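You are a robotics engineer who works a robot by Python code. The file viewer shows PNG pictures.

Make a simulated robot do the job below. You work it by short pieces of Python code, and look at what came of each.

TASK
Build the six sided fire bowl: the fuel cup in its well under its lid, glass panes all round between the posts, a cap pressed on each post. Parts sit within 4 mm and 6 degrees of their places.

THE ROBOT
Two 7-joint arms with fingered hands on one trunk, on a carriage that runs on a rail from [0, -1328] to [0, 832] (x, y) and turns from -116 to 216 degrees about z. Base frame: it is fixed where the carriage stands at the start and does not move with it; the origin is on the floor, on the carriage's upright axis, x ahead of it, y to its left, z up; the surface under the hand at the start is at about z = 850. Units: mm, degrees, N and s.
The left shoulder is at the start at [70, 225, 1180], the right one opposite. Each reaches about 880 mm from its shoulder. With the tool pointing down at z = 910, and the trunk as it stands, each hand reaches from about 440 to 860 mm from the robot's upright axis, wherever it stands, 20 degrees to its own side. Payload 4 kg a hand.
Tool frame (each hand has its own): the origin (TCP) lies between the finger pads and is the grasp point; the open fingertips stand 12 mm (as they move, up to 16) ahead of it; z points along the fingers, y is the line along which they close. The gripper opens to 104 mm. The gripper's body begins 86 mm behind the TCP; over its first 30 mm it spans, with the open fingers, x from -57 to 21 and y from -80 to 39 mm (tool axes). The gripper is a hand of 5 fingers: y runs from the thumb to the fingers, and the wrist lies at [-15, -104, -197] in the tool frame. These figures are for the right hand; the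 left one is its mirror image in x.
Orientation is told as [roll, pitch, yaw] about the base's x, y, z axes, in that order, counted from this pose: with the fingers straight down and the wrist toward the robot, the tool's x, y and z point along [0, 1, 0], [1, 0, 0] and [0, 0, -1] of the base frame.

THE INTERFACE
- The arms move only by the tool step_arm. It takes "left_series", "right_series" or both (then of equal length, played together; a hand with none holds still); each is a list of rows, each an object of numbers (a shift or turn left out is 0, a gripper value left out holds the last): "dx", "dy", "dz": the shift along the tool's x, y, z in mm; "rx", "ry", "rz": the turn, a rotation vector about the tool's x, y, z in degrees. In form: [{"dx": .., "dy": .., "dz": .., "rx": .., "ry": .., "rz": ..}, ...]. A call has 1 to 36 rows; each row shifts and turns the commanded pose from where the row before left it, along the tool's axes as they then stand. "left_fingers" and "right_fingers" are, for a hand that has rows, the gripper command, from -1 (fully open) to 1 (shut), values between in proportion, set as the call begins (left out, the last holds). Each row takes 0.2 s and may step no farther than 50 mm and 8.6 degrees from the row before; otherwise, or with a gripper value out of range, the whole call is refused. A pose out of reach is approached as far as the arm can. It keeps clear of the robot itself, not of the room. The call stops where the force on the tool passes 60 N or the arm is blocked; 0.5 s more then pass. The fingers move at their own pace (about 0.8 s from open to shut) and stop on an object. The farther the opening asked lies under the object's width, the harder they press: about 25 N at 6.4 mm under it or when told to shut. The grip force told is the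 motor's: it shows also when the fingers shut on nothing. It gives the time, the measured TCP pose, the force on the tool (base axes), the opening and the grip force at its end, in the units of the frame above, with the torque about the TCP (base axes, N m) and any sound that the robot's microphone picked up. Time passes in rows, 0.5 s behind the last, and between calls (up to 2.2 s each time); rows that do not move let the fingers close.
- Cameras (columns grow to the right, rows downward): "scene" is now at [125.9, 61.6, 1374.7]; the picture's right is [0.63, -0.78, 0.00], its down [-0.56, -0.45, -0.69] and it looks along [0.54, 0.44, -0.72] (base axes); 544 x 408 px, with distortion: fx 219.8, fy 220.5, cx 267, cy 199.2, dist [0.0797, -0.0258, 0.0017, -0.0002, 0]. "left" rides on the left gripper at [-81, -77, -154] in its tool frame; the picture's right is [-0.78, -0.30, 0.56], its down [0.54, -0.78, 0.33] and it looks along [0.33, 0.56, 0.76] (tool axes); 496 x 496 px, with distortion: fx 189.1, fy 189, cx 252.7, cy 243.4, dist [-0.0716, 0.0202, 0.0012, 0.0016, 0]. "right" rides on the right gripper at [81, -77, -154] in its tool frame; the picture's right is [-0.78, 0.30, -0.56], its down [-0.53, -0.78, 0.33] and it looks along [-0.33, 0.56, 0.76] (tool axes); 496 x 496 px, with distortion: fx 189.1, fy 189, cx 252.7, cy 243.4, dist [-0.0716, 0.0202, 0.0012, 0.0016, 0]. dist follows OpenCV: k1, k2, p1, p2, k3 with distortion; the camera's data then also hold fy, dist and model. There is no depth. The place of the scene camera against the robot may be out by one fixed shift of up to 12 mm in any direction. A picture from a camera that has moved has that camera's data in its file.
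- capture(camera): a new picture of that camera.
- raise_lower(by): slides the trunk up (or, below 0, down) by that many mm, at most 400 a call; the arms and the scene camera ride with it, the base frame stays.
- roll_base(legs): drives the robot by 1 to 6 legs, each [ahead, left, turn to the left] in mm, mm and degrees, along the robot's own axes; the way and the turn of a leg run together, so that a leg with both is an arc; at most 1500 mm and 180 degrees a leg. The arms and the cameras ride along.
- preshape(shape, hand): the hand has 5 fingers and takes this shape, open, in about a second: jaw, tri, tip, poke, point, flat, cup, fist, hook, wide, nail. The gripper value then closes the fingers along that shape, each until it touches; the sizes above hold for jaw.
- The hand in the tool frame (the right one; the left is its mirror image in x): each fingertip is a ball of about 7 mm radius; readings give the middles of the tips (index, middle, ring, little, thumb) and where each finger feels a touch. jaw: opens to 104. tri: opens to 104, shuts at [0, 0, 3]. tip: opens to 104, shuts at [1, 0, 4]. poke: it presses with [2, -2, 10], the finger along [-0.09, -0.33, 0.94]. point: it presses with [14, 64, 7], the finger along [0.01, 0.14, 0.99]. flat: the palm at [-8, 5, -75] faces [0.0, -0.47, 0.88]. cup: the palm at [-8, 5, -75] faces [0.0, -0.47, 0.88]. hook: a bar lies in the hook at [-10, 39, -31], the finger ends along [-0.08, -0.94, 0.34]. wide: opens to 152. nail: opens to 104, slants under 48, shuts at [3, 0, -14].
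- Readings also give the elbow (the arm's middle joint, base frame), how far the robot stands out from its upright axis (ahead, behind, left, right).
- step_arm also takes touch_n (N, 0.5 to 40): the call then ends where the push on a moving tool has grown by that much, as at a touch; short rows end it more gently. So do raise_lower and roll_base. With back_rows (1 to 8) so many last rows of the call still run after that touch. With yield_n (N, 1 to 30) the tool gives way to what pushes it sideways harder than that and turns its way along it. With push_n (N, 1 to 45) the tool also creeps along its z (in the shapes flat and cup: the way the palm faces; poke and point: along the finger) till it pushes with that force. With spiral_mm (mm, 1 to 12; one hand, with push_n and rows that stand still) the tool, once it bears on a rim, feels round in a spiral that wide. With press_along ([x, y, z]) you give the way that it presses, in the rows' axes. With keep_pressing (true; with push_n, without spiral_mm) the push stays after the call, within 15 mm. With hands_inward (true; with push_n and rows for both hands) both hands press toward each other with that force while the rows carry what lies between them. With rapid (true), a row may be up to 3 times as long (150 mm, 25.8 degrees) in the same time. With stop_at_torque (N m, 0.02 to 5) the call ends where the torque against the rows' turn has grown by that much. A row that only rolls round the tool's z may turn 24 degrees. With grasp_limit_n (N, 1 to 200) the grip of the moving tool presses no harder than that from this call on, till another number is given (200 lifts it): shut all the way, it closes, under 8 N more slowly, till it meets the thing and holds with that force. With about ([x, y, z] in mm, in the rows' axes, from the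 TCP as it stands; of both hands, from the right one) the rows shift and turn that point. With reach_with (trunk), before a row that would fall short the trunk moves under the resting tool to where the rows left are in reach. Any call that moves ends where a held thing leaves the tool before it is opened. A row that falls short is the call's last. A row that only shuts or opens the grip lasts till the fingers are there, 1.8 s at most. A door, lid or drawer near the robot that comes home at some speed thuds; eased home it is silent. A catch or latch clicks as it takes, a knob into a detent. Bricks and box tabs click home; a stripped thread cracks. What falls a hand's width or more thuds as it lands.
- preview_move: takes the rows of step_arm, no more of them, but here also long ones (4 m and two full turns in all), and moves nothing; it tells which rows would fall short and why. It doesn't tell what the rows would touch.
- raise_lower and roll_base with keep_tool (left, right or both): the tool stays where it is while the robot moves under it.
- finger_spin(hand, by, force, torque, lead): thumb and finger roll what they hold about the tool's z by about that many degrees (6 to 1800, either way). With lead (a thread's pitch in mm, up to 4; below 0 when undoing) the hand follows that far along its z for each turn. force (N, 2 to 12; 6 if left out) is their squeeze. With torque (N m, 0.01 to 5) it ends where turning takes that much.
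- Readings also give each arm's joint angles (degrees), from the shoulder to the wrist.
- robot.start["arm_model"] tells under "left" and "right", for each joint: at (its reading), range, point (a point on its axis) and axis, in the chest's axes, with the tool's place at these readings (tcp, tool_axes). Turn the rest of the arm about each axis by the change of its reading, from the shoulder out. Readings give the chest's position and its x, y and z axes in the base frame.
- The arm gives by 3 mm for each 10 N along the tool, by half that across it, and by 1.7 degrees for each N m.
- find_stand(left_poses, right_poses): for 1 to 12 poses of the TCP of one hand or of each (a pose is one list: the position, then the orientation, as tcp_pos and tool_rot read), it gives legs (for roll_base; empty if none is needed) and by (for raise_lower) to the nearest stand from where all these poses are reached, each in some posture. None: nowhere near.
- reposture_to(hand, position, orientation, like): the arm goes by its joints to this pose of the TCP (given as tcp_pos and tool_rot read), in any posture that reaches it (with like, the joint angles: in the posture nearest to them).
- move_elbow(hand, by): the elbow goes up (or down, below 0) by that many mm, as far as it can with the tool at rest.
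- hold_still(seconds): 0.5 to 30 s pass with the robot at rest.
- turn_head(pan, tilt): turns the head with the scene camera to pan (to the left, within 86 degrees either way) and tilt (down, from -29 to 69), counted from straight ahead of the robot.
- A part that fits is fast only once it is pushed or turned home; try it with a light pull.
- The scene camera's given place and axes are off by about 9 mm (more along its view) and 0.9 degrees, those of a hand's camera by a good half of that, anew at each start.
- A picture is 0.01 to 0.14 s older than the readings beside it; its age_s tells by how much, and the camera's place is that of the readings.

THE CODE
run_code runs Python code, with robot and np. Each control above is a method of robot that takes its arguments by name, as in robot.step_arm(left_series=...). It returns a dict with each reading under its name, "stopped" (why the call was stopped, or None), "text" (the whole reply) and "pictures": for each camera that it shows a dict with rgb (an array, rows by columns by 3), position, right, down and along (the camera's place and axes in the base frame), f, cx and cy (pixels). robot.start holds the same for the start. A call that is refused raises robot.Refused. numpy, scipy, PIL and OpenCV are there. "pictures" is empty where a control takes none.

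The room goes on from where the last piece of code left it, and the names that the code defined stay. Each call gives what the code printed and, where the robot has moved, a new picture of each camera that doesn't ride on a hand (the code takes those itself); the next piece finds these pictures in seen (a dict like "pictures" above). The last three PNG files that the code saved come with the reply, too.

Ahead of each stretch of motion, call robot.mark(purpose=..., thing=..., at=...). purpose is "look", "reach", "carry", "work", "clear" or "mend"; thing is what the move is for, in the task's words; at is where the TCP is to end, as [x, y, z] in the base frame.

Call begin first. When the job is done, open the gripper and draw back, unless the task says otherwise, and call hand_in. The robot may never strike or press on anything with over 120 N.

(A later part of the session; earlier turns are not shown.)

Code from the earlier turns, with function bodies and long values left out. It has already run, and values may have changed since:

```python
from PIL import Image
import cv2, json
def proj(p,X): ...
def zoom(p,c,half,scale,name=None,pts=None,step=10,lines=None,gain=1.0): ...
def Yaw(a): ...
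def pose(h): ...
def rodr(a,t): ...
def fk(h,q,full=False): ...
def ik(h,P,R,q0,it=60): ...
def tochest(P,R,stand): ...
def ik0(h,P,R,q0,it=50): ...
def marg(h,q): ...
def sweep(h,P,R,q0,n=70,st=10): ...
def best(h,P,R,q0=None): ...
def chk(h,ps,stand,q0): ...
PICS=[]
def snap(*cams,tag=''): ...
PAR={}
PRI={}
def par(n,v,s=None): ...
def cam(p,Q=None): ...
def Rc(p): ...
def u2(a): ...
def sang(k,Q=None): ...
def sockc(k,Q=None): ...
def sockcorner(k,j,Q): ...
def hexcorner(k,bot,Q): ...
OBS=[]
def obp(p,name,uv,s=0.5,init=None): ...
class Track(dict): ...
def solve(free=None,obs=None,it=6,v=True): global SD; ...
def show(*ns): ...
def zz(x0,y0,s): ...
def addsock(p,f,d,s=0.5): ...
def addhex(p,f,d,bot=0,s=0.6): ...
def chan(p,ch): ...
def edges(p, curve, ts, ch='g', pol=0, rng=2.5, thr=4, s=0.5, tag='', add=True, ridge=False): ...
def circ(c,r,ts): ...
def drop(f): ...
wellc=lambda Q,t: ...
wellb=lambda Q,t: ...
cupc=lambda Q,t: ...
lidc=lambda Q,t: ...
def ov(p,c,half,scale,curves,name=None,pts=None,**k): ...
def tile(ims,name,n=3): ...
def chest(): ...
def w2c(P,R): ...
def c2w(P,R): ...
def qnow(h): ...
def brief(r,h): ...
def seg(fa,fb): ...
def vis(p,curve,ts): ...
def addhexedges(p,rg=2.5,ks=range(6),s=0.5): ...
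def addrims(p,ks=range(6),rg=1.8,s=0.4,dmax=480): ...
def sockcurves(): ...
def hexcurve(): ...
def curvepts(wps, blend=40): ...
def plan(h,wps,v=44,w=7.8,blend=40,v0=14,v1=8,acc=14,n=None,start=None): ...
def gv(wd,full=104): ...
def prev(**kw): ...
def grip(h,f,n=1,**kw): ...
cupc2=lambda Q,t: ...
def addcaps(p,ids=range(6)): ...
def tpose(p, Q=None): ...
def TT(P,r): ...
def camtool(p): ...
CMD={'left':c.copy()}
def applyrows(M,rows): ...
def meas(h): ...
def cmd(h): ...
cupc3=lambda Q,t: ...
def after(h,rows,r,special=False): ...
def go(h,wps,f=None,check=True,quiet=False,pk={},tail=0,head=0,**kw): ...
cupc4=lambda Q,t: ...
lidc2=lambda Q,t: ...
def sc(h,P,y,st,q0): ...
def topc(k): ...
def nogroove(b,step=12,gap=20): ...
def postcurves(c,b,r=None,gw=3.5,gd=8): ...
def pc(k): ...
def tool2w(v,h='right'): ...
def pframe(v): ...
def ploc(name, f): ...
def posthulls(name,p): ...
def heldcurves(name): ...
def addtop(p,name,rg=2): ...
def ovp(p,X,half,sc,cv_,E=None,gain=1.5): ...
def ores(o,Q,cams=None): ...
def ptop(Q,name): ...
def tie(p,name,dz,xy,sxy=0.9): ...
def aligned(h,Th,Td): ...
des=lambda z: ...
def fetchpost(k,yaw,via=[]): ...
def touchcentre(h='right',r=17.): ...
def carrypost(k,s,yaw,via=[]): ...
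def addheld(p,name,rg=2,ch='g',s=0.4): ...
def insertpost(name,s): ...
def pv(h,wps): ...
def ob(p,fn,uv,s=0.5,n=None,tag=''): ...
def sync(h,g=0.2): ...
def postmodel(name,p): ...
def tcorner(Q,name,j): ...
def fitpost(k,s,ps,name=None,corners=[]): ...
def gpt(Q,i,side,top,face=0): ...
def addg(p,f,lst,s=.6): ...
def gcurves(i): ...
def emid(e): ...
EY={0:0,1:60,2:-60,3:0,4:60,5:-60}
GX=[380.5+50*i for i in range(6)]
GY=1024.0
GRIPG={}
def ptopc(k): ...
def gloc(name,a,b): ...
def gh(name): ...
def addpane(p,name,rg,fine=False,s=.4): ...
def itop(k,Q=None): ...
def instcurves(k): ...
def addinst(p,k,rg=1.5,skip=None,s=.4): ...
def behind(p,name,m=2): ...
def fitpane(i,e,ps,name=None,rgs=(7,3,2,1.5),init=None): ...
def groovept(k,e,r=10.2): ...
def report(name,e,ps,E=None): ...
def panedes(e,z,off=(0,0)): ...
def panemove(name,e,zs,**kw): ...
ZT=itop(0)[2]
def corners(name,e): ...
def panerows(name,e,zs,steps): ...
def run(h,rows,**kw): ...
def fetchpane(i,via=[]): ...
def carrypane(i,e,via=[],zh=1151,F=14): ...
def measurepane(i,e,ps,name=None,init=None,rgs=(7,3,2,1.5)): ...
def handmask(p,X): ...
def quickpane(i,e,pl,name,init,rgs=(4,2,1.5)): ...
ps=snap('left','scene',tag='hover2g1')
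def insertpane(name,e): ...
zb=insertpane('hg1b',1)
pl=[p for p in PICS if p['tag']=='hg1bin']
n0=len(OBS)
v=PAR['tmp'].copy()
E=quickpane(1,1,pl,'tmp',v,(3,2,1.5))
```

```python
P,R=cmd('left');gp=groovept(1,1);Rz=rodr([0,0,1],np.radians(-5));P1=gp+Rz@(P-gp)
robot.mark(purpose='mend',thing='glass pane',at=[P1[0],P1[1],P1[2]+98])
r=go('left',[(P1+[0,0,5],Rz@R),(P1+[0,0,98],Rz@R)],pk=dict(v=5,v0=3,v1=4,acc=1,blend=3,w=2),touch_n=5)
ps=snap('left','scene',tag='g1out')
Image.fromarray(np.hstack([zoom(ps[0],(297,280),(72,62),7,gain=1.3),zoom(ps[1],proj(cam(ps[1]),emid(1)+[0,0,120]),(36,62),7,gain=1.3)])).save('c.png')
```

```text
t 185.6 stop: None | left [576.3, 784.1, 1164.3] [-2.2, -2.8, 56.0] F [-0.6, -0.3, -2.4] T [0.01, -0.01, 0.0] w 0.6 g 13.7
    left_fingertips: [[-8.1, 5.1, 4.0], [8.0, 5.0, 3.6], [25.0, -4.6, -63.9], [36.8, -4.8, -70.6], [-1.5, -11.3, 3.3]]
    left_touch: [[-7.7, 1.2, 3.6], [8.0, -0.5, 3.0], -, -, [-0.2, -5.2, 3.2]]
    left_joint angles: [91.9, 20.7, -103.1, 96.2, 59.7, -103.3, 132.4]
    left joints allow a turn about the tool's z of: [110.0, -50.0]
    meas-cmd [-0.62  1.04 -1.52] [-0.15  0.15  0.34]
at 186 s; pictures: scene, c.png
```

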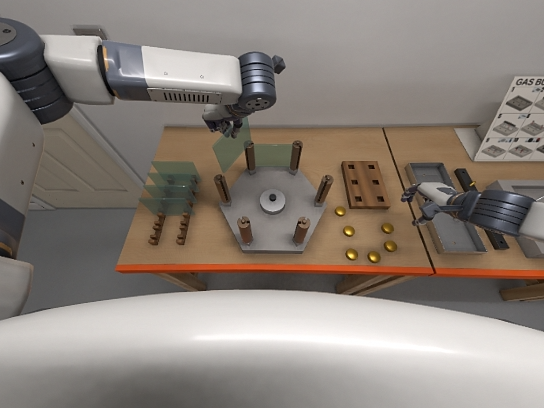

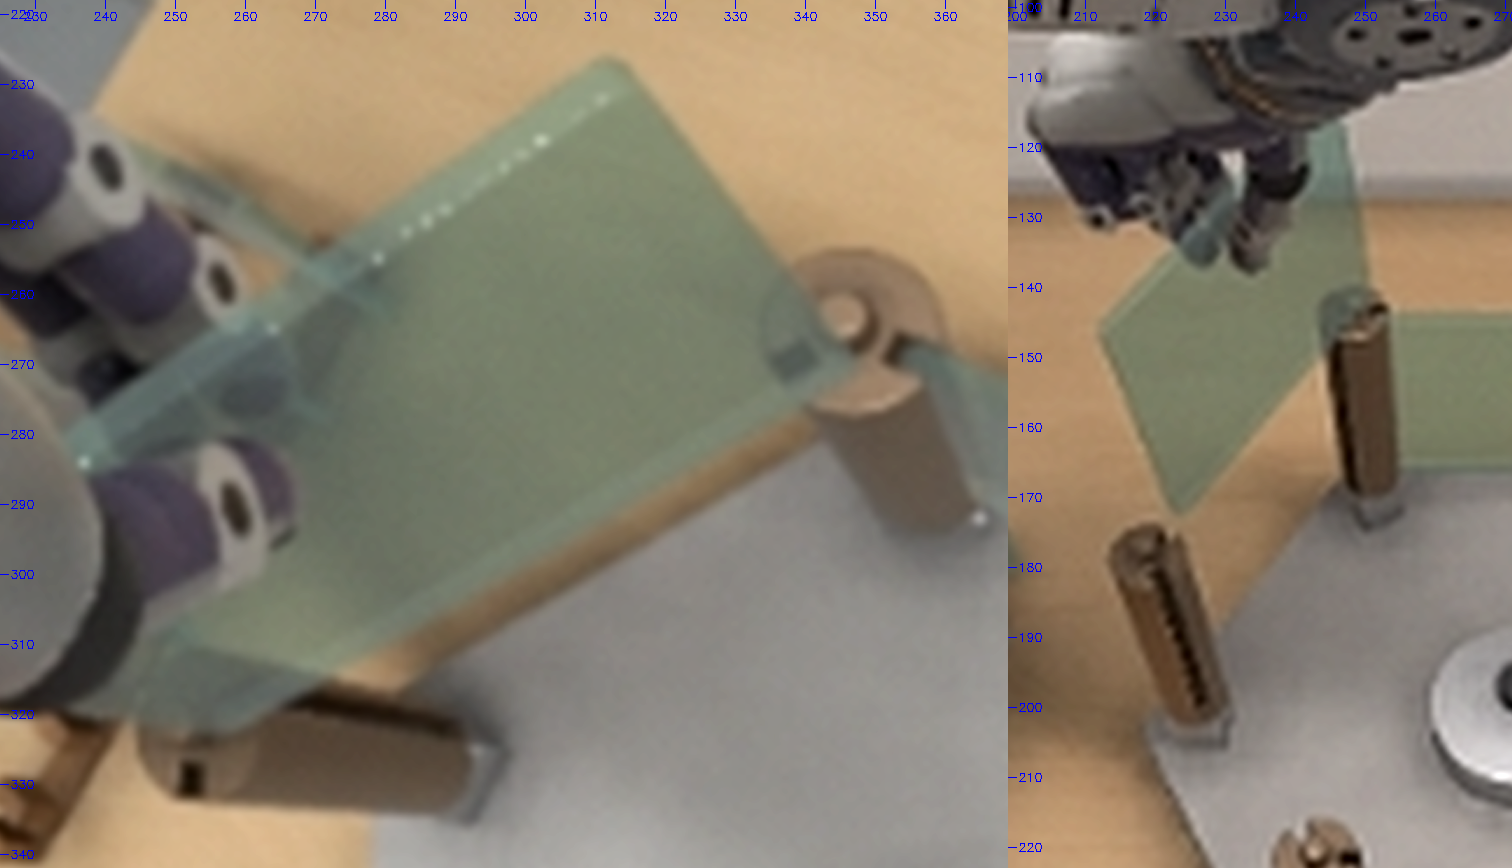

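```python
measurepane(1,1,ps,'hg1c',init=[575,781,1063,-1.5,0,56],rgs=(7,4,2,1.5))
v=PAR['hg1c'].copy()
panemove('hg1c',1,[v[2]-8,ZT+3.5],pk=dict(v=8,v0=5,v1=3,acc=2,w=2.5,blend=3))
ps=snap('left','scene',tag='hover3g1')
measurepane(1,1,ps,'hg1d',init=panedes(1,ZT+3.5),rgs=(4,2,1.5))
zoom(ps[0],(346,273),14,20,'b.png',gain=1.4,step=5);
```

```text
hg1c [ 580.16  775.13 1063.72   -3.17   -1.54   57.7 ] +- [0.32 0.32 0.52 0.14 0.17 0.16]
gdim [146.24 116.79   5.06] +- None
ptz [125.04] +- None
ip0 [-0.37  0.04  0.  ] +- [0.32 0.34 2.  ]
ip1 [-0.16  0.38  0.  ] +- [0.33 0.35 2.  ]
corner -1 post 0 normal -14.36 along -5.98 up 25.09
corner 1 post 1 normal -9.04 along -4.56 up 17.45
[array([ 0.41,  1.45, -1.22, -0.06, -0.1 , -0.  ]), array([ 0.18, -0.86, -0.32, -0.04, -0.01, -0.01])]
corners [-14.36  -5.16  25.09  -9.04  -5.38  17.45] [[-8.1, 5.1, 4.0], [8.0, 5.0, 3.6]]
t 186.9 stop: None | left [581.2, 791.3, 1148.1] [0.8, -4.6, 57.9] F [-0.5, 0.1, -2.4] T [0.03, -0.01, 0.0] w 1.6 g 14.3
    left_fingertips: [[-8.1, 5.1, 4.0], [8.0, 5.0, 3.6], [25.0, -4.6, -63.9], [36.8, -4.8, -70.6], [-0.6, -9.8, 1.3]]
    left_touch: [[-8.4, 1.1, 3.8], [8.0, 0.7, 3.2], -, -, [-1.3, -4.8, 3.2]]
    left_joint angles: [90.8, 18.5, -105.3, 91.9, 60.1, -104.1, 132.0]
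    left joints allow a turn about the tool's z of: [270.0, -60.0]
    meas-cmd [ 0.33  1.15 -0.8 ] [-0.15  0.06  0.31]
hg1d [ 582.01  787.29 1046.2    -0.73    0.21   58.66] +- [0.3  0.32 0.54 0.15 0.18 0.15]
gdim [146.24 116.79   5.06] +- None
ptz [125.04] +- None
ip0 [-0.37  0.17  0.  ] +- [0.3  0.32 2.  ]
ip1 [0.03 0.08 0.  ] +- [0.33 0.33 2.  ]
corner -1 post 0 normal -1.84 along -1.70 up 4.00
corner 1 post 1 normal 1.39 along 0.37 up 3.49
[array([-0.46,  0.92, -0.96, -0.05,  0.07, -0.07]), array([ 0.24, -0.73, -0.52, -0.06, -0.01,  0.02])]
corners [-1.84 -0.88  4.    1.39 -0.45  3.49] [[-8.1, 5.1, 4.0], [8.0, 5.0, 3.6]]
at 187 s; pictures: scene, a.png, b.png
```

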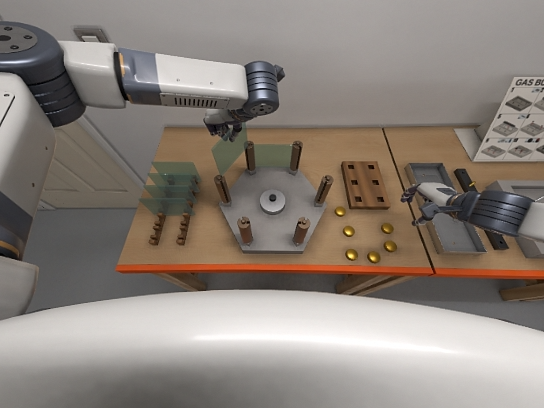

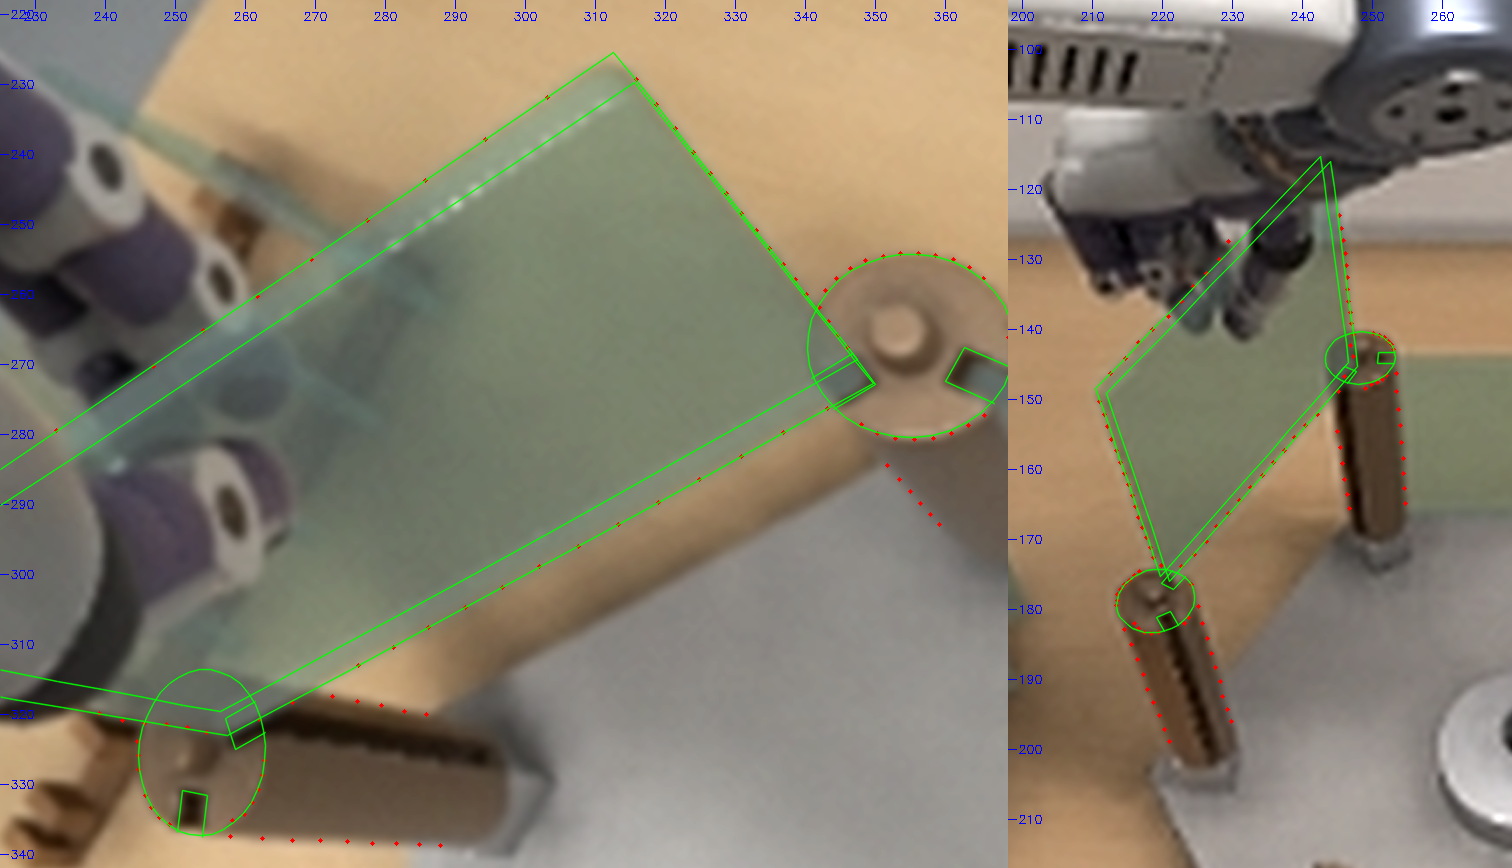

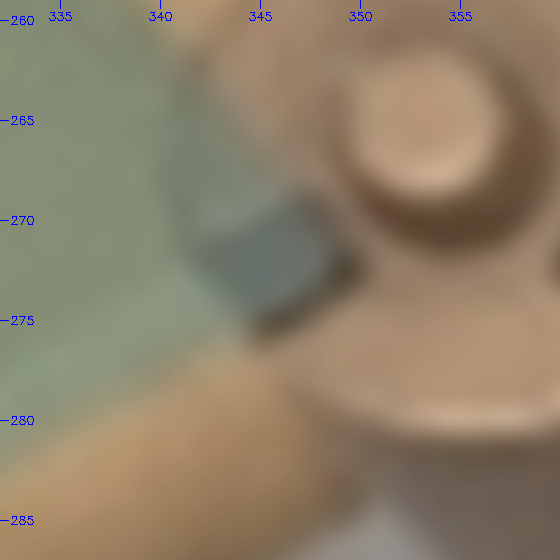

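```python
def dip(name,e,dz=4):
    z0=PAR[name][2];c0=cmd('left')[0][2]
    rows=panerows(name,e,[ZT+1.8,ZT-dz],[3,3]);run('left',rows)
    pl=snap('left','scene',tag=name+'dip');return pl
def checkdip(i,e,pl,name,dz=4):
    measurepane(i,e,pl,name,init=panedes(e,ZT-dz),rgs=(3,2,1.5))
    ks=((e-1)%6,e);c=cam(pl[0]);gp=sorted([proj(c,groovept(k,e,12)) for k in ks],key=lambda u:-u[0])
    Image.fromarray(np.hstack([zoom(pl[0],u,15,20,gain=1.5,step=5) for u in gp])).save('b.png')
robot.mark(purpose='carry',thing='glass pane',at=[581,788,1026])
v=PAR['hg1d'].copy();v[5]+=.35;par('hg1e',v)
pl=dip('hg1e',1);checkdip(1,1,pl,'hg1f')
```

```text
t 187.9 stop: None | left [581.4, 789.2, 1141.9] [1.1, -5.4, 58.7] F [-0.6, -0.1, -2.9] T [-0.03, 0.03, 0.0] w 1.6 g 14.1
    left_fingertips: [[-8.1, 5.1, 4.0], [8.0, 5.0, 3.6], [25.0, -4.6, -63.9], [36.8, -4.8, -70.6], [-0.6, -9.8, 1.3]]
    left_touch: [[-8.4, 1.1, 3.6], [8.0, 0.9, 2.2], -, -, [-0.3, -5.0, 2.4]]
    left_joint angles: [92.2, 16.8, -109.0, 90.9, 62.2, -102.4, 134.1]
    left joints allow a turn about the tool's z of: [110.0, -50.0]
    meas-cmd [ 1.4  -0.12  0.22] [-0.05  0.09  0.22]
hg1f [ 580.82  787.43 1039.82   -0.43    0.16   59.44] +- [0.31 0.33 0.55 0.15 0.19 0.15]
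gdim [146.24 116.79   5.06] +- None
ptz [125.04] +- None
ip0 [-0.5   0.06  0.  ] +- [0.29 0.33 2.  ]
ip1 [-0.02  0.01  0.  ] +- [0.34 0.34 2.  ]
corner -1 post 0 normal -1.16 along -0.68 up -2.53
corner 1 post 1 normal 0.01 along 1.47 up -2.74
[array([ 0.8 ,  0.72, -0.41, -0.01, -0.02, -0.14]), array([ 0.35, -0.74, -0.9 , -0.09, -0.01,  0.03])]
corners [-1.16  0.14 -2.53  0.01  0.65 -2.74] [[-8.1, 5.1, 4.0], [8.0, 5.0, 3.6]]
at 188 s; pictures: scene, a.png, b.png
```

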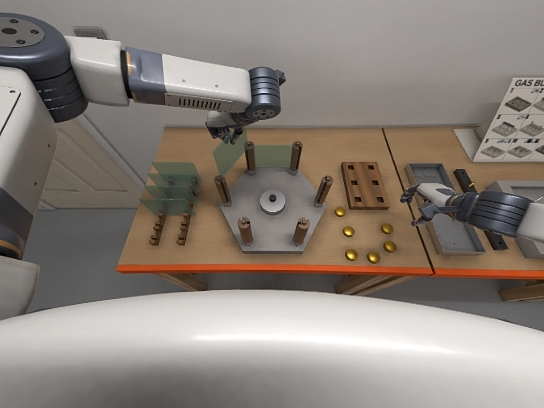

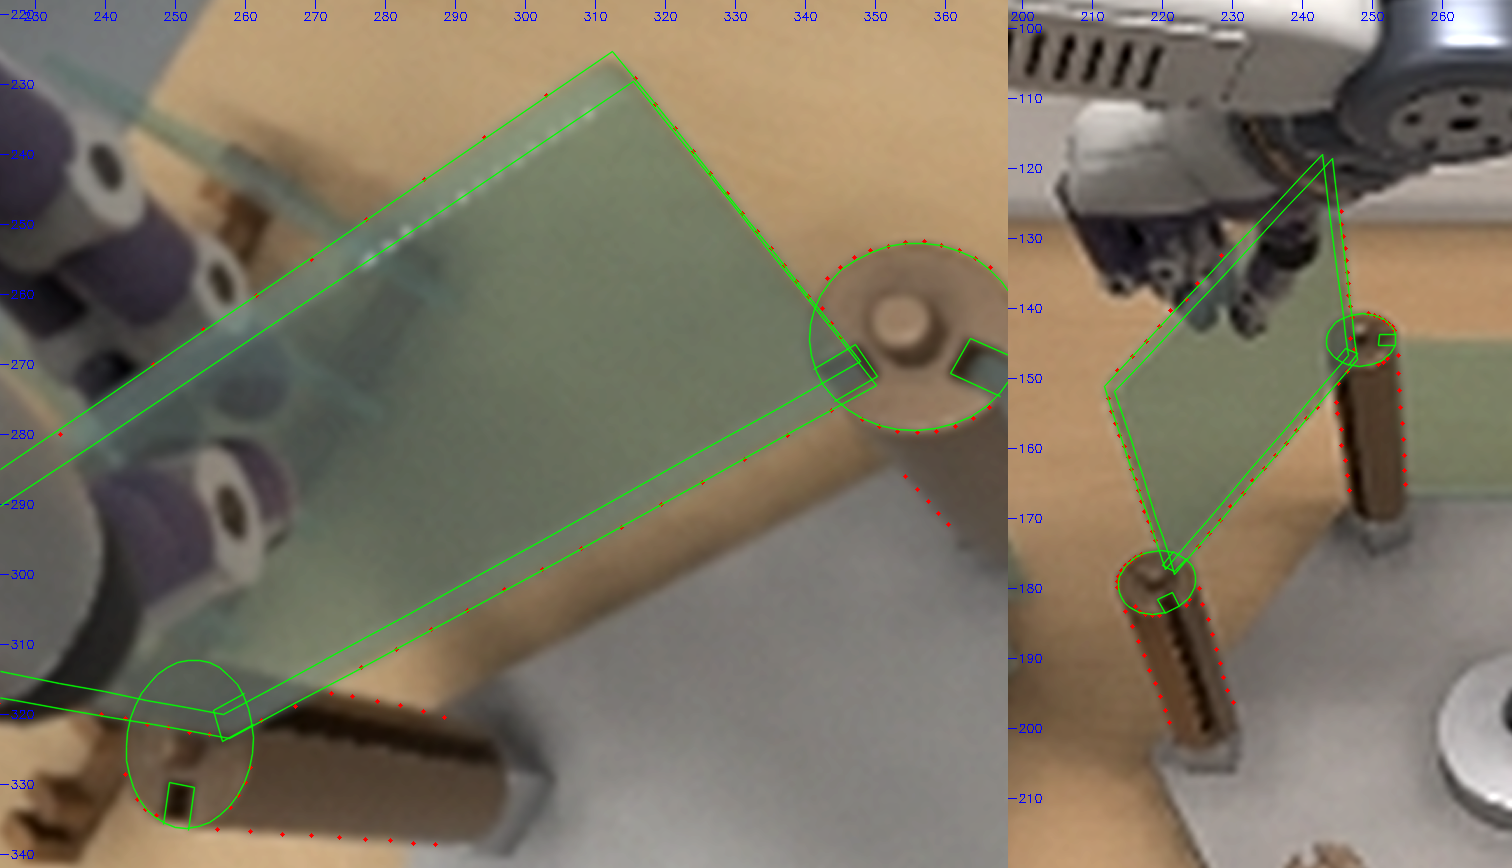

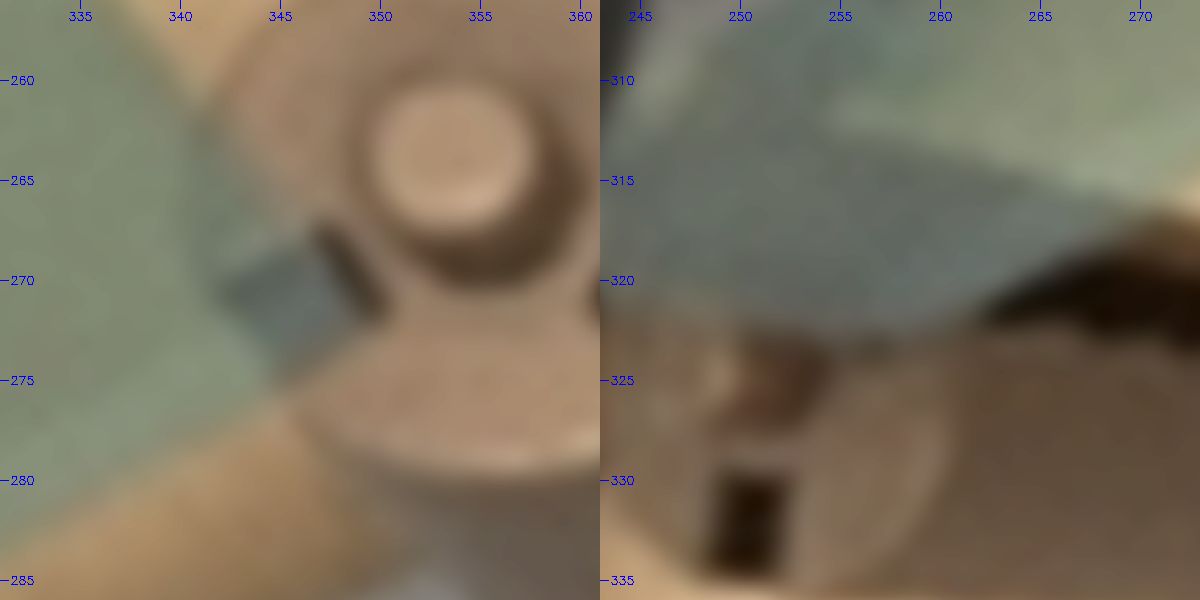

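```python
def cornersin(name,e,dz):
    c=corners(name,e);ok=max(c[2],c[5])<-(dz-3.2) and abs(c[0])<2.2 and abs(c[3])<2.2;print('in grooves:',ok,c);return ok
def slide(name,e):
    z0=PAR[name][2];c0=cmd('left')[0][2]
    rows=panerows(name,e,[917],[5]);r=run('left',rows,touch_n=4)
    zb=z0-(c0-cmd('left')[0][2]);print('pane bottom at',zb)
    p1,p2=snap('left','scene',tag=name+'in')
    Image.fromarray(np.hstack([zoom(p1,(297,280),(72,62),7,gain=1.3),zoom(p2,proj(cam(p2),emid(e)+[0,0,70]),(36,62),7,gain=1.3)])).save('c.png')
    return zb
run('left',panerows('hg1f',1,[ZT-9],[3]));pl=snap('left','scene',tag='g1dip2');checkdip(1,1,pl,'hg1g',9)
if cornersin('hg1g',1,9): zb=slide('hg1g',1)
```

```text
t 188.8 stop: None | left [582.4, 789.2, 1137.4] [1.1, -6.1, 59.1] F [0.1, -0.2, -2.6] T [0.01, 0.03, 0.01] w 1.0 g 13.7
    left_fingertips: [[-8.0, 5.1, 4.6], [8.5, 4.8, 4.0], [25.0, -4.6, -63.9], [36.8, -4.8, -70.6], [-0.6, -9.8, 1.3]]
    left_touch: [[-8.3, 0.6, 4.0], [9.4, 1.1, 2.9], -, -, [-1.0, -5.4, 3.1]]
    left_joint angles: [91.4, 16.2, -109.3, 90.2, 61.5, -102.5, 134.8]
    left joints allow a turn about the tool's z of: [110.0, -50.0]
    meas-cmd [2.06 0.36 1.57] [ 0.12 -0.11  0.16]
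hg1g [ 582.31  787.39 1033.85   -0.08   -0.07   59.94] +- [0.3  0.32 0.54 0.15 0.18 0.16]
gdim [146.24 116.79   5.06] +- None
ptz [125.04] +- None
ip0 [-0.46  0.09  0.  ] +- [0.29 0.32 2.  ]
ip1 [0.   0.02 0.  ] +- [0.34 0.34 2.  ]
corner -1 post 0 normal 0.14 along -1.97 up -8.47
corner 1 post 1 normal 0.08 along 0.18 up -8.73
[array([ 0.38,  0.03, -0.9 , -0.1 , -0.05, -0.08]), array([ 0.32, -0.56, -0.43, -0.08,  0.  ,  0.01])]
corners [ 0.14 -1.15 -8.47  0.08 -0.64 -8.73] [[-8.0, 5.1, 4.6], [8.5, 4.8, 4.0]]
in grooves: True [ 0.14 -1.15 -8.47  0.08 -0.64 -8.73]
t 194.3 stop: stopped in row 24 (left hand): the force on the tool changed by as much as was asked; the commanded pose now lies on the row's line, as far along as the tool got | left [580.8, 788.9, 1026.4] [1.1, -6.1, 59.1] F [-0.4, -0.5, -2.8] T [0.0, 0.03, 0.05] w 1.5 g 13.8
    left_fingertips: [[-9.0, 5.1, 3.6], [8.5, 4.8, 4.0], [25.0, -4.6, -63.9], [36.8, -4.8, -70.6], [-0.1, -9.9, 2.4]]
    left_touch: [[-8.2, 0.7, 4.0], [8.9, 1.1, 2.9], -, -, [0.0, -5.3, 2.8]]
    left_joint angles: [81.2, 12.4, -115.0, 81.3, 54.9, -94.3, 138.1]
    left joints allow a turn about the tool's z of: [110.0, -60.0]
    stopped in row 24 (left hand): the force on the tool changed by as much as was asked; the commanded pose now lies on the row's line, as far along as the tool got
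    meas-cmd [ 1.05 -0.13 -0.01] [ 0.04 -0.18  0.19]
pane bottom at 924.4362431790612
at 194 s; pictures: scene, a.png, b.png, c.png
```

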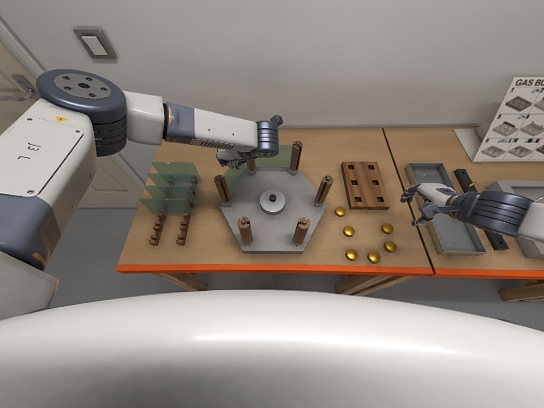

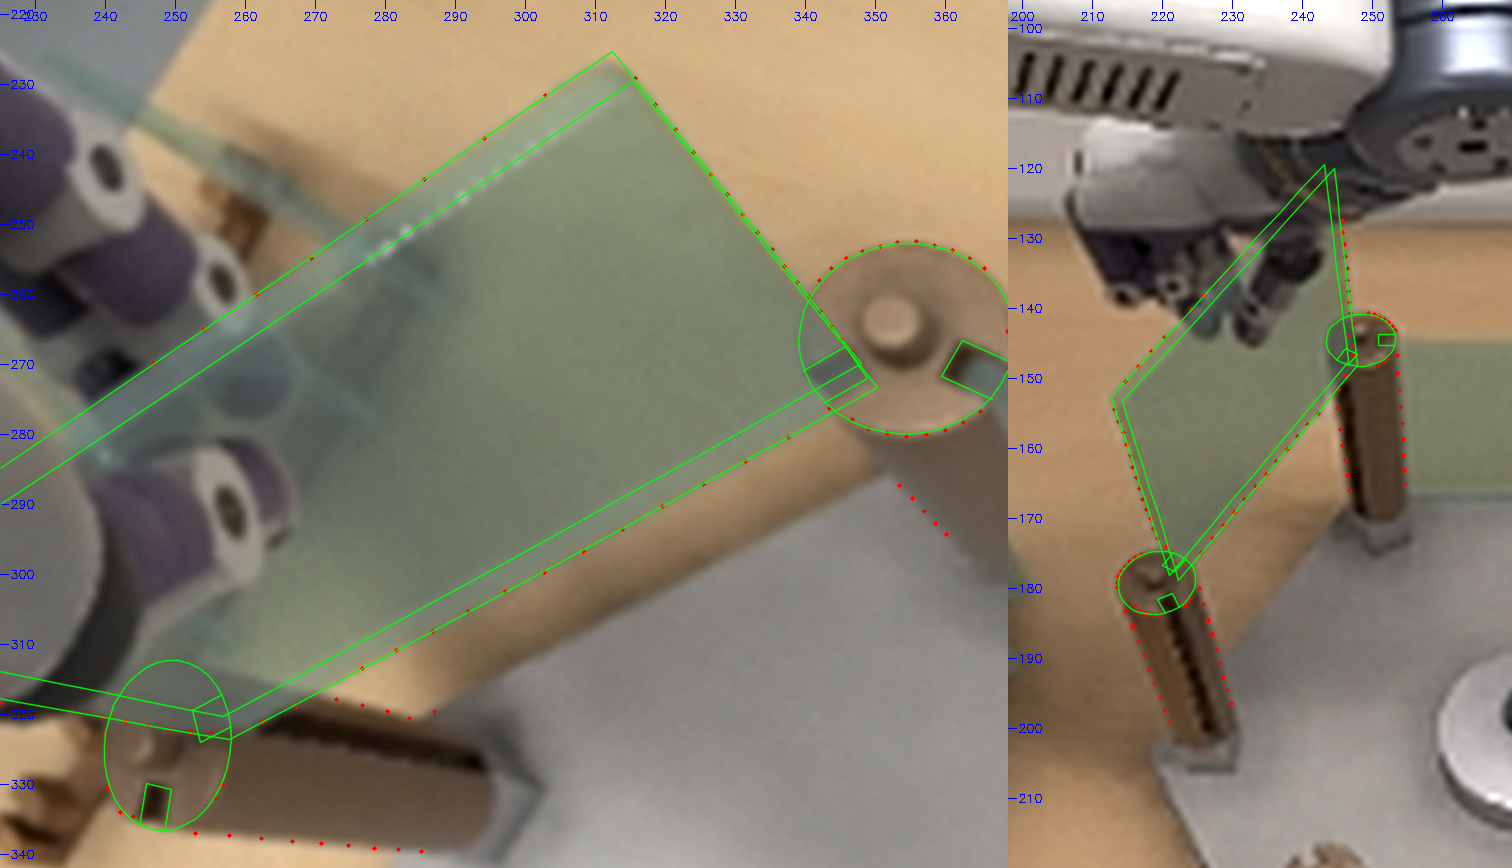

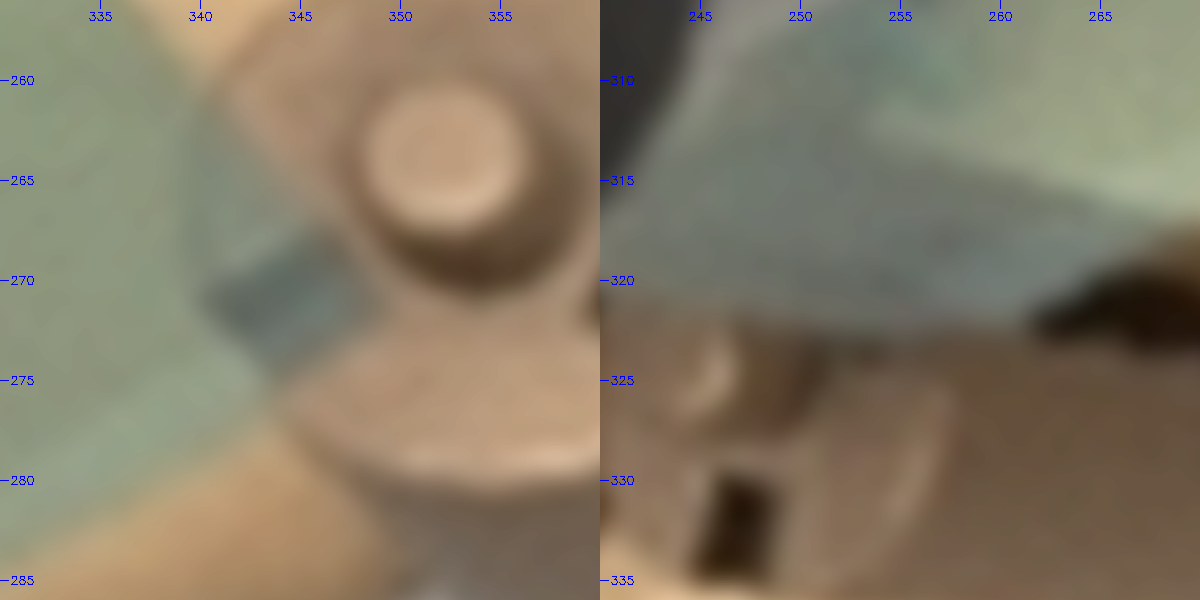

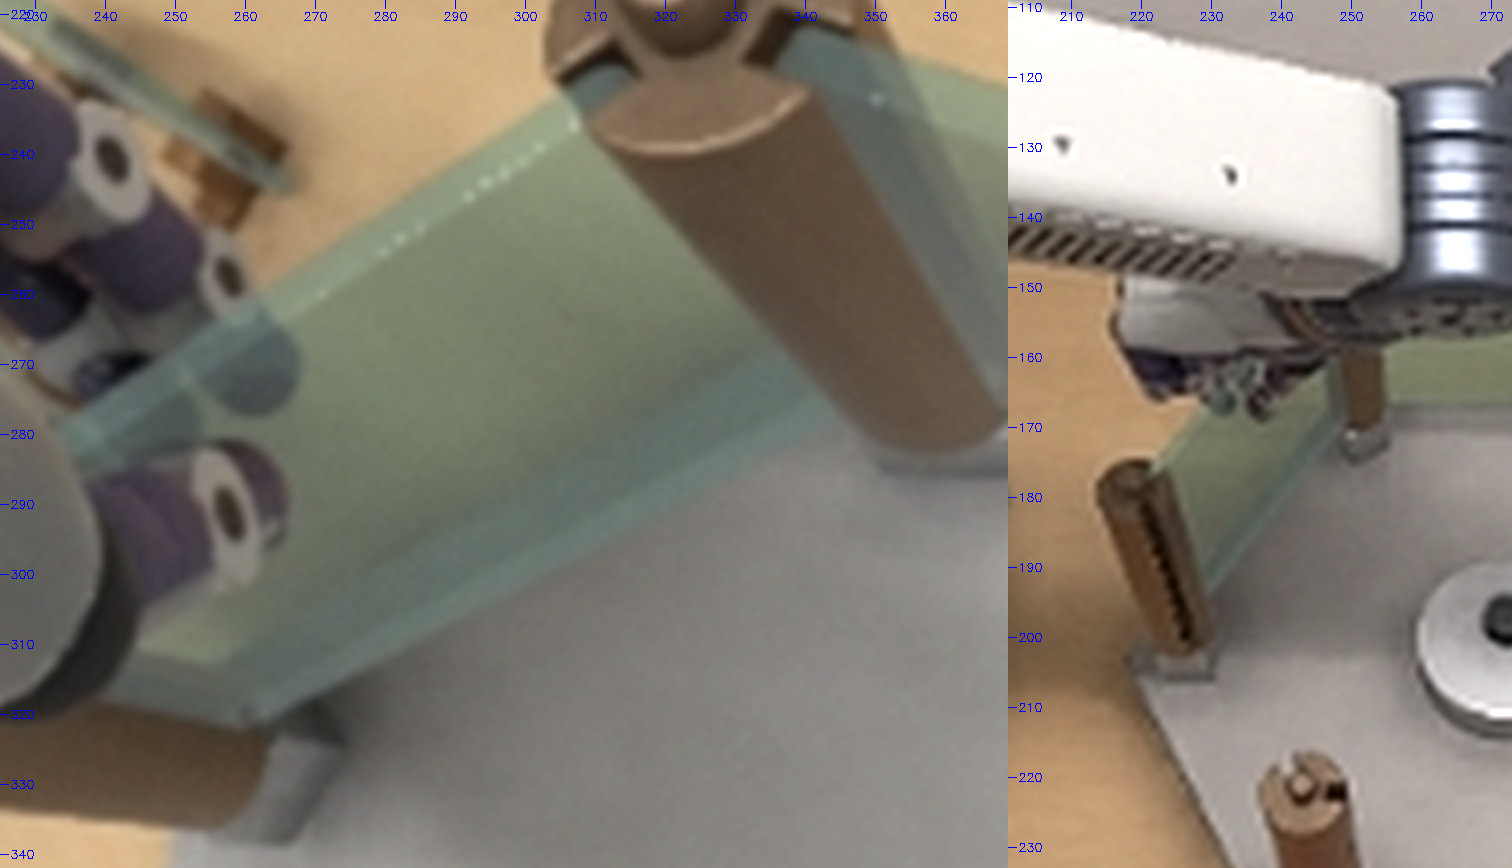

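```python
def carrypane(i,e,via=[],zh=1150,F=14):
    grip('left',1.0,grasp_limit_n=F);P,R=cmd('left');GRIPG[i]=(CMD['left'].copy(),snap('left',tag='gripg%d'%i));m=emid(e)+1.3*u2(EY[e])
    Rt=rodr(u2(EY[e]+90),np.radians(-3))@Yaw(EY[e])
    robot.mark(purpose='carry',thing='glass pane',at=[m[0],m[1],1026])
    go('left',[([P[0],P[1],1185],0)]+via+[([m[0],m[1],1185],Rt),([m[0],m[1],zh],Rt)],pk=dict(blend=[70]+[70]*len(via)+[20],v0=7,acc=9));sync('left')
    return snap('left','scene',tag='hoverg%d'%i)
def hoverinit(e): return panedes(e,ZT+6)
fetchpane(2)
ps=carrypane(2,2)
measurepane(2,2,ps,init=hoverinit(2))
```

```text
t 199.8 stop: None | left [479.8, 1022.3, 958.6] [0.0, 0.1, 0.2] F [-0.4, -0.1, 0.2] T [-0.01, -0.01, -0.01] w 25.6 g 0.0
    left_fingertips: [[-7.5, 20.0, 3.6], [8.5, 21.0, 4.3], [24.6, -6.1, -54.8], [35.4, -8.0, -61.5], [-0.4, -20.8, 3.0]]
    left_joint angles: [74.5, 68.2, -121.3, 107.3, 13.7, -35.9, 90.7]
    left joints allow a turn about the tool's z of: [330.0, -130.0]
    meas-cmd [-0.7 -1.7 -0.4] [-0.   0.1  0.2]
t 201.2 stop: None | left [479.6, 1022.4, 958.8] [0.1, 0.1, 0.2] F [-0.2, -0.4, 0.0] T [-0.01, -0.04, -0.01] w 0.0 g 13.9
    left_mean force: [0.14, -0.02, 0.22]
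    left_fingertips: [[-9.1, 7.5, 4.6], [8.8, 8.4, 4.5], [25.4, -7.1, -57.0], [35.6, -7.8, -64.0], [0.0, -8.1, 3.5]]
    left_touch: [[-9.1, 3.1, 3.8], [9.0, 2.9, 3.9], -, -, [-0.2, -3.3, 4.0]]
    left_joint angles: [74.5, 68.3, -121.3, 107.4, 13.6, -36.0, 90.7]
    left joints allow a turn about the tool's z of: [330.0, -130.0]
t 205.0 stop: None | left [439.5, 787.1, 1150.0] [-0.1, -2.8, -59.9] F [0.8, 0.4, -2.7] T [-0.01, 0.03, -0.03] w 0.0 g 13.9
    left_fingertips: [[-8.0, 6.8, 4.3], [8.8, 8.4, 4.5], [25.0, -4.8, -65.8], [36.9, -5.8, -69.2], [-0.5, -8.5, 3.7]]
    left_touch: [[-8.1, 3.3, 3.9], [9.7, 2.9, 4.5], -, -, [0.5, -2.8, 3.1]]
    left_joint angles: [98.8, 56.6, -116.8, 126.5, 69.3, -32.9, 19.3]
    left joints allow a turn about the tool's z of: [0.0, -140.0]
    meas-cmd [-0.03  0.47  0.  ] [0.12 0.19 0.1 ]
hg2 [ 441.89  786.43 1047.03   -0.85   -0.41  -61.78] +- [0.34 0.27 0.64 0.15 0.18 0.14]
gdim [146.24 116.79   5.06] +- None
ptz [125.04] +- None
ip1 [0.09 0.01 0.  ] +- [0.36 0.32 2.  ]
ip2 [0.18 0.1  0.  ] +- [0.28 0.28 2.  ]
corner -1 post 2 normal 0.40 along 0.92 up 4.63
corner 1 post 1 normal 4.85 along 2.69 up 4.53
[array([-0.53,  0.15,  0.03, -0.04, -0.04, -0.02]), array([ 0.49, -0.54, -0.77, -0.11,  0.04,  0.04])]
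corners [0.4  1.74 4.63 4.85 1.87 4.53] [[-8.0, 6.8, 4.3], [8.8, 8.4, 4.5]]
at 205 s; pictures: scene, b.png, a.png
```

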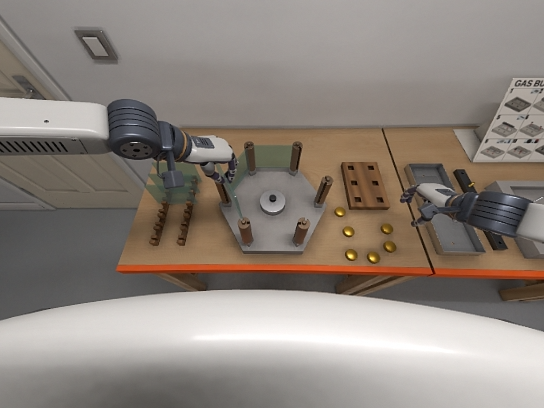

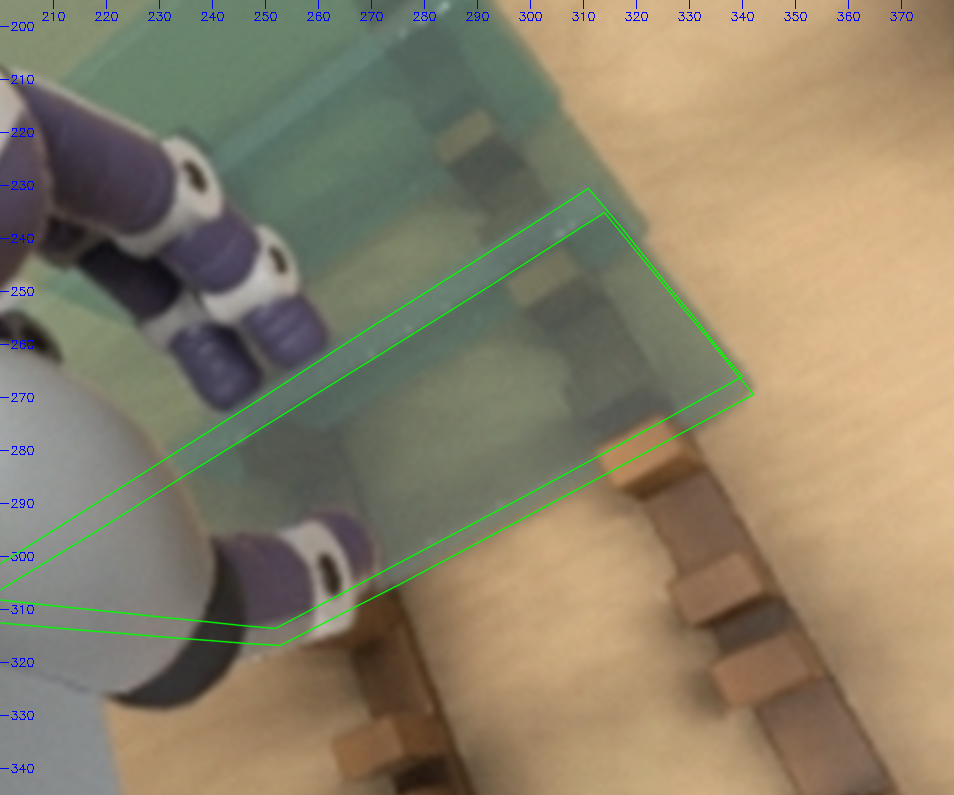

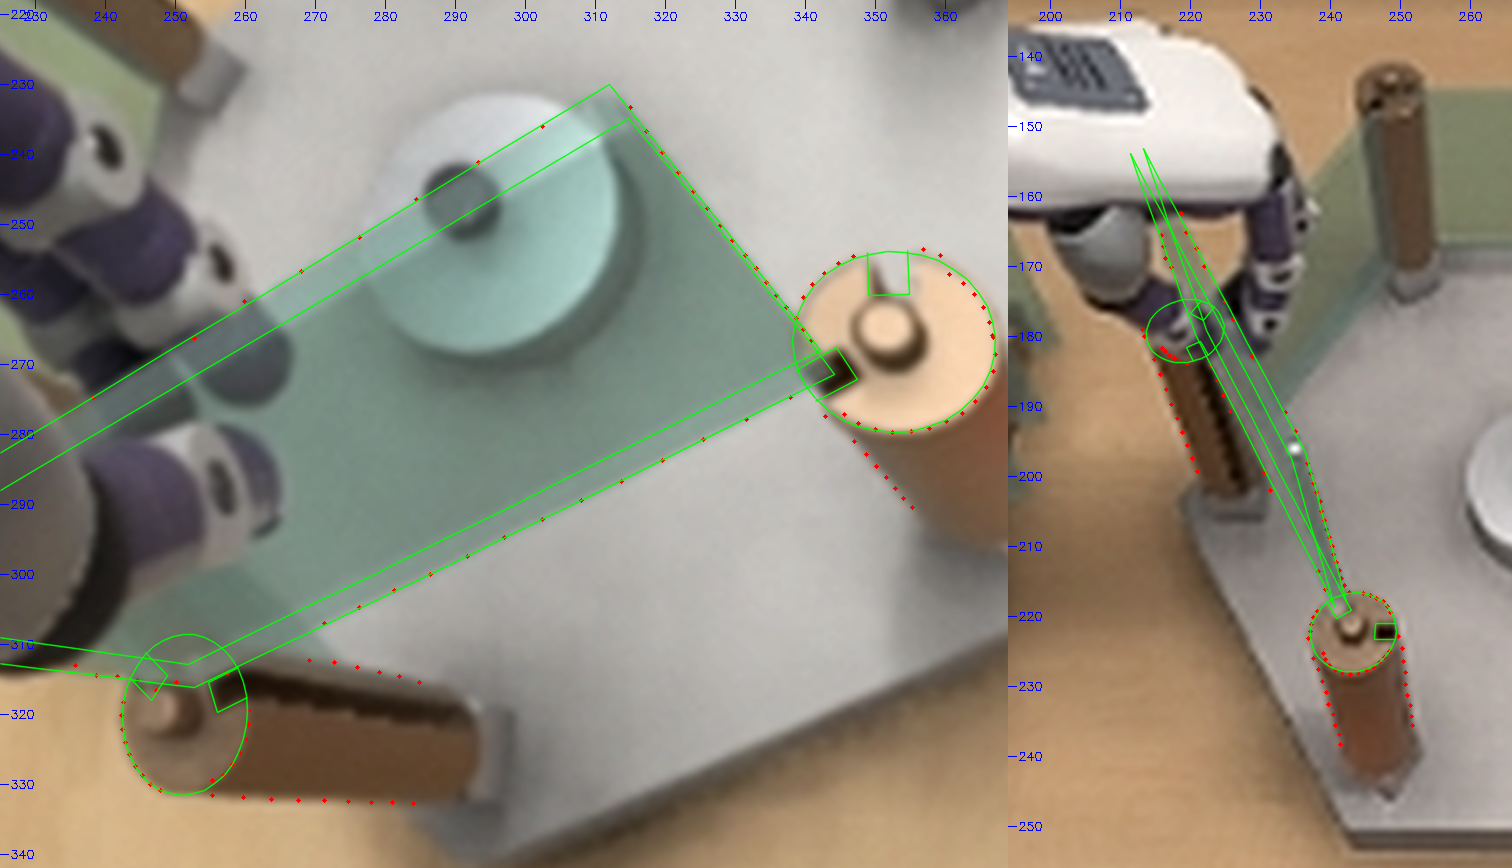

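```python
def dip(name,e,dz=6):
    z0=PAR[name][2]
    rows=panerows(name,e,[min(z0-.5,ZT+4),ZT+2,ZT-dz],[6,3,3]);run('left',rows)
    return snap('left','scene',tag=name+'dip')
pl=dip('hg2',2);checkdip(2,2,pl,'hg2b',6)
if cornersin('hg2b',2,6): zb=slide('hg2b',2)
```

```text
t 206.5 stop: None | left [438.7, 787.6, 1139.4] [0.1, -2.2, -58.3] F [-0.1, 0.6, -2.8] T [0.01, 0.03, 0.03] w 0.0 g 14.2
    left_fingertips: [[-8.0, 6.8, 4.3], [8.8, 8.4, 4.5], [25.0, -4.8, -65.8], [36.9, -5.8, -69.2], [-0.5, -8.5, 3.7]]
    left_touch: [[-8.4, 3.4, 4.0], [9.4, 3.0, 3.8], -, -, [0.1, -3.0, 3.9]]
    left_joint angles: [96.6, 56.3, -116.3, 126.9, 64.1, -33.8, 24.1]
    left joints allow a turn about the tool's z of: [10.0, -130.0]
    meas-cmd [ 1.28  1.09 -0.53] [-0.13 -0.14 -0.06]
hg2b [ 439.21  787.89 1035.89    0.21   -0.13  -60.03] +- [0.36 0.27 0.63 0.16 0.19 0.15]
gdim [146.24 116.79   5.06] +- None
ptz [125.04] +- None
ip1 [-0.01  0.07  0.  ] +- [0.38 0.33 2.  ]
ip2 [0.17 0.07 0.  ] +- [0.29 0.28 2.  ]
corner -1 post 2 normal 0.03 along -0.69 up -6.83
corner 1 post 1 normal 0.12 along 1.18 up -6.29
[array([-0.37,  0.19,  0.28, -0.07, -0.03,  0.02]), array([ 0.54, -0.56, -0.91, -0.09,  0.03, -0.01])]
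corners [ 0.03  0.13 -6.83  0.12  0.36 -6.29] [[-8.0, 6.8, 4.3], [8.8, 8.4, 4.5]]
in grooves: True [ 0.03  0.13 -6.83  0.12  0.36 -6.29]
t 211.9 stop: stopped in row 24 (left hand): the force on the tool changed by as much as was asked; the commanded pose now lies on the row's line, as far along as the tool got | left [437.2, 785.9, 1026.4] [-0.3, -2.0, -58.3] F [0.4, 0.0, -2.5] T [-0.01, 0.02, 0.07] w 0.0 g 14.0
    left_fingertips: [[-9.8, 7.2, 3.8], [8.1, 7.8, 3.2], [24.9, -5.4, -66.2], [36.3, -6.6, -70.8], [-0.5, -8.5, 3.7]]
    left_touch: [[-9.2, 3.2, 4.3], [7.5, 3.0, 3.7], -, -, [0.0, -2.7, 4.7]]
    left_joint angles: [79.6, 51.9, -116.5, 117.4, 45.2, -26.7, 31.1]
    left joints allow a turn about the tool's z of: [10.0, -140.0]
    stopped in row 24 (left hand): the force on the tool changed by as much as was asked; the commanded pose now lies on the row's line, as far along as the tool got
    meas-cmd [-0.15 -0.9   0.02] [ 0.04  0.18 -0.1 ]
pane bottom at 922.3431611413016
at 212 s; pictures: scene, a.png, b.png, c.png
```

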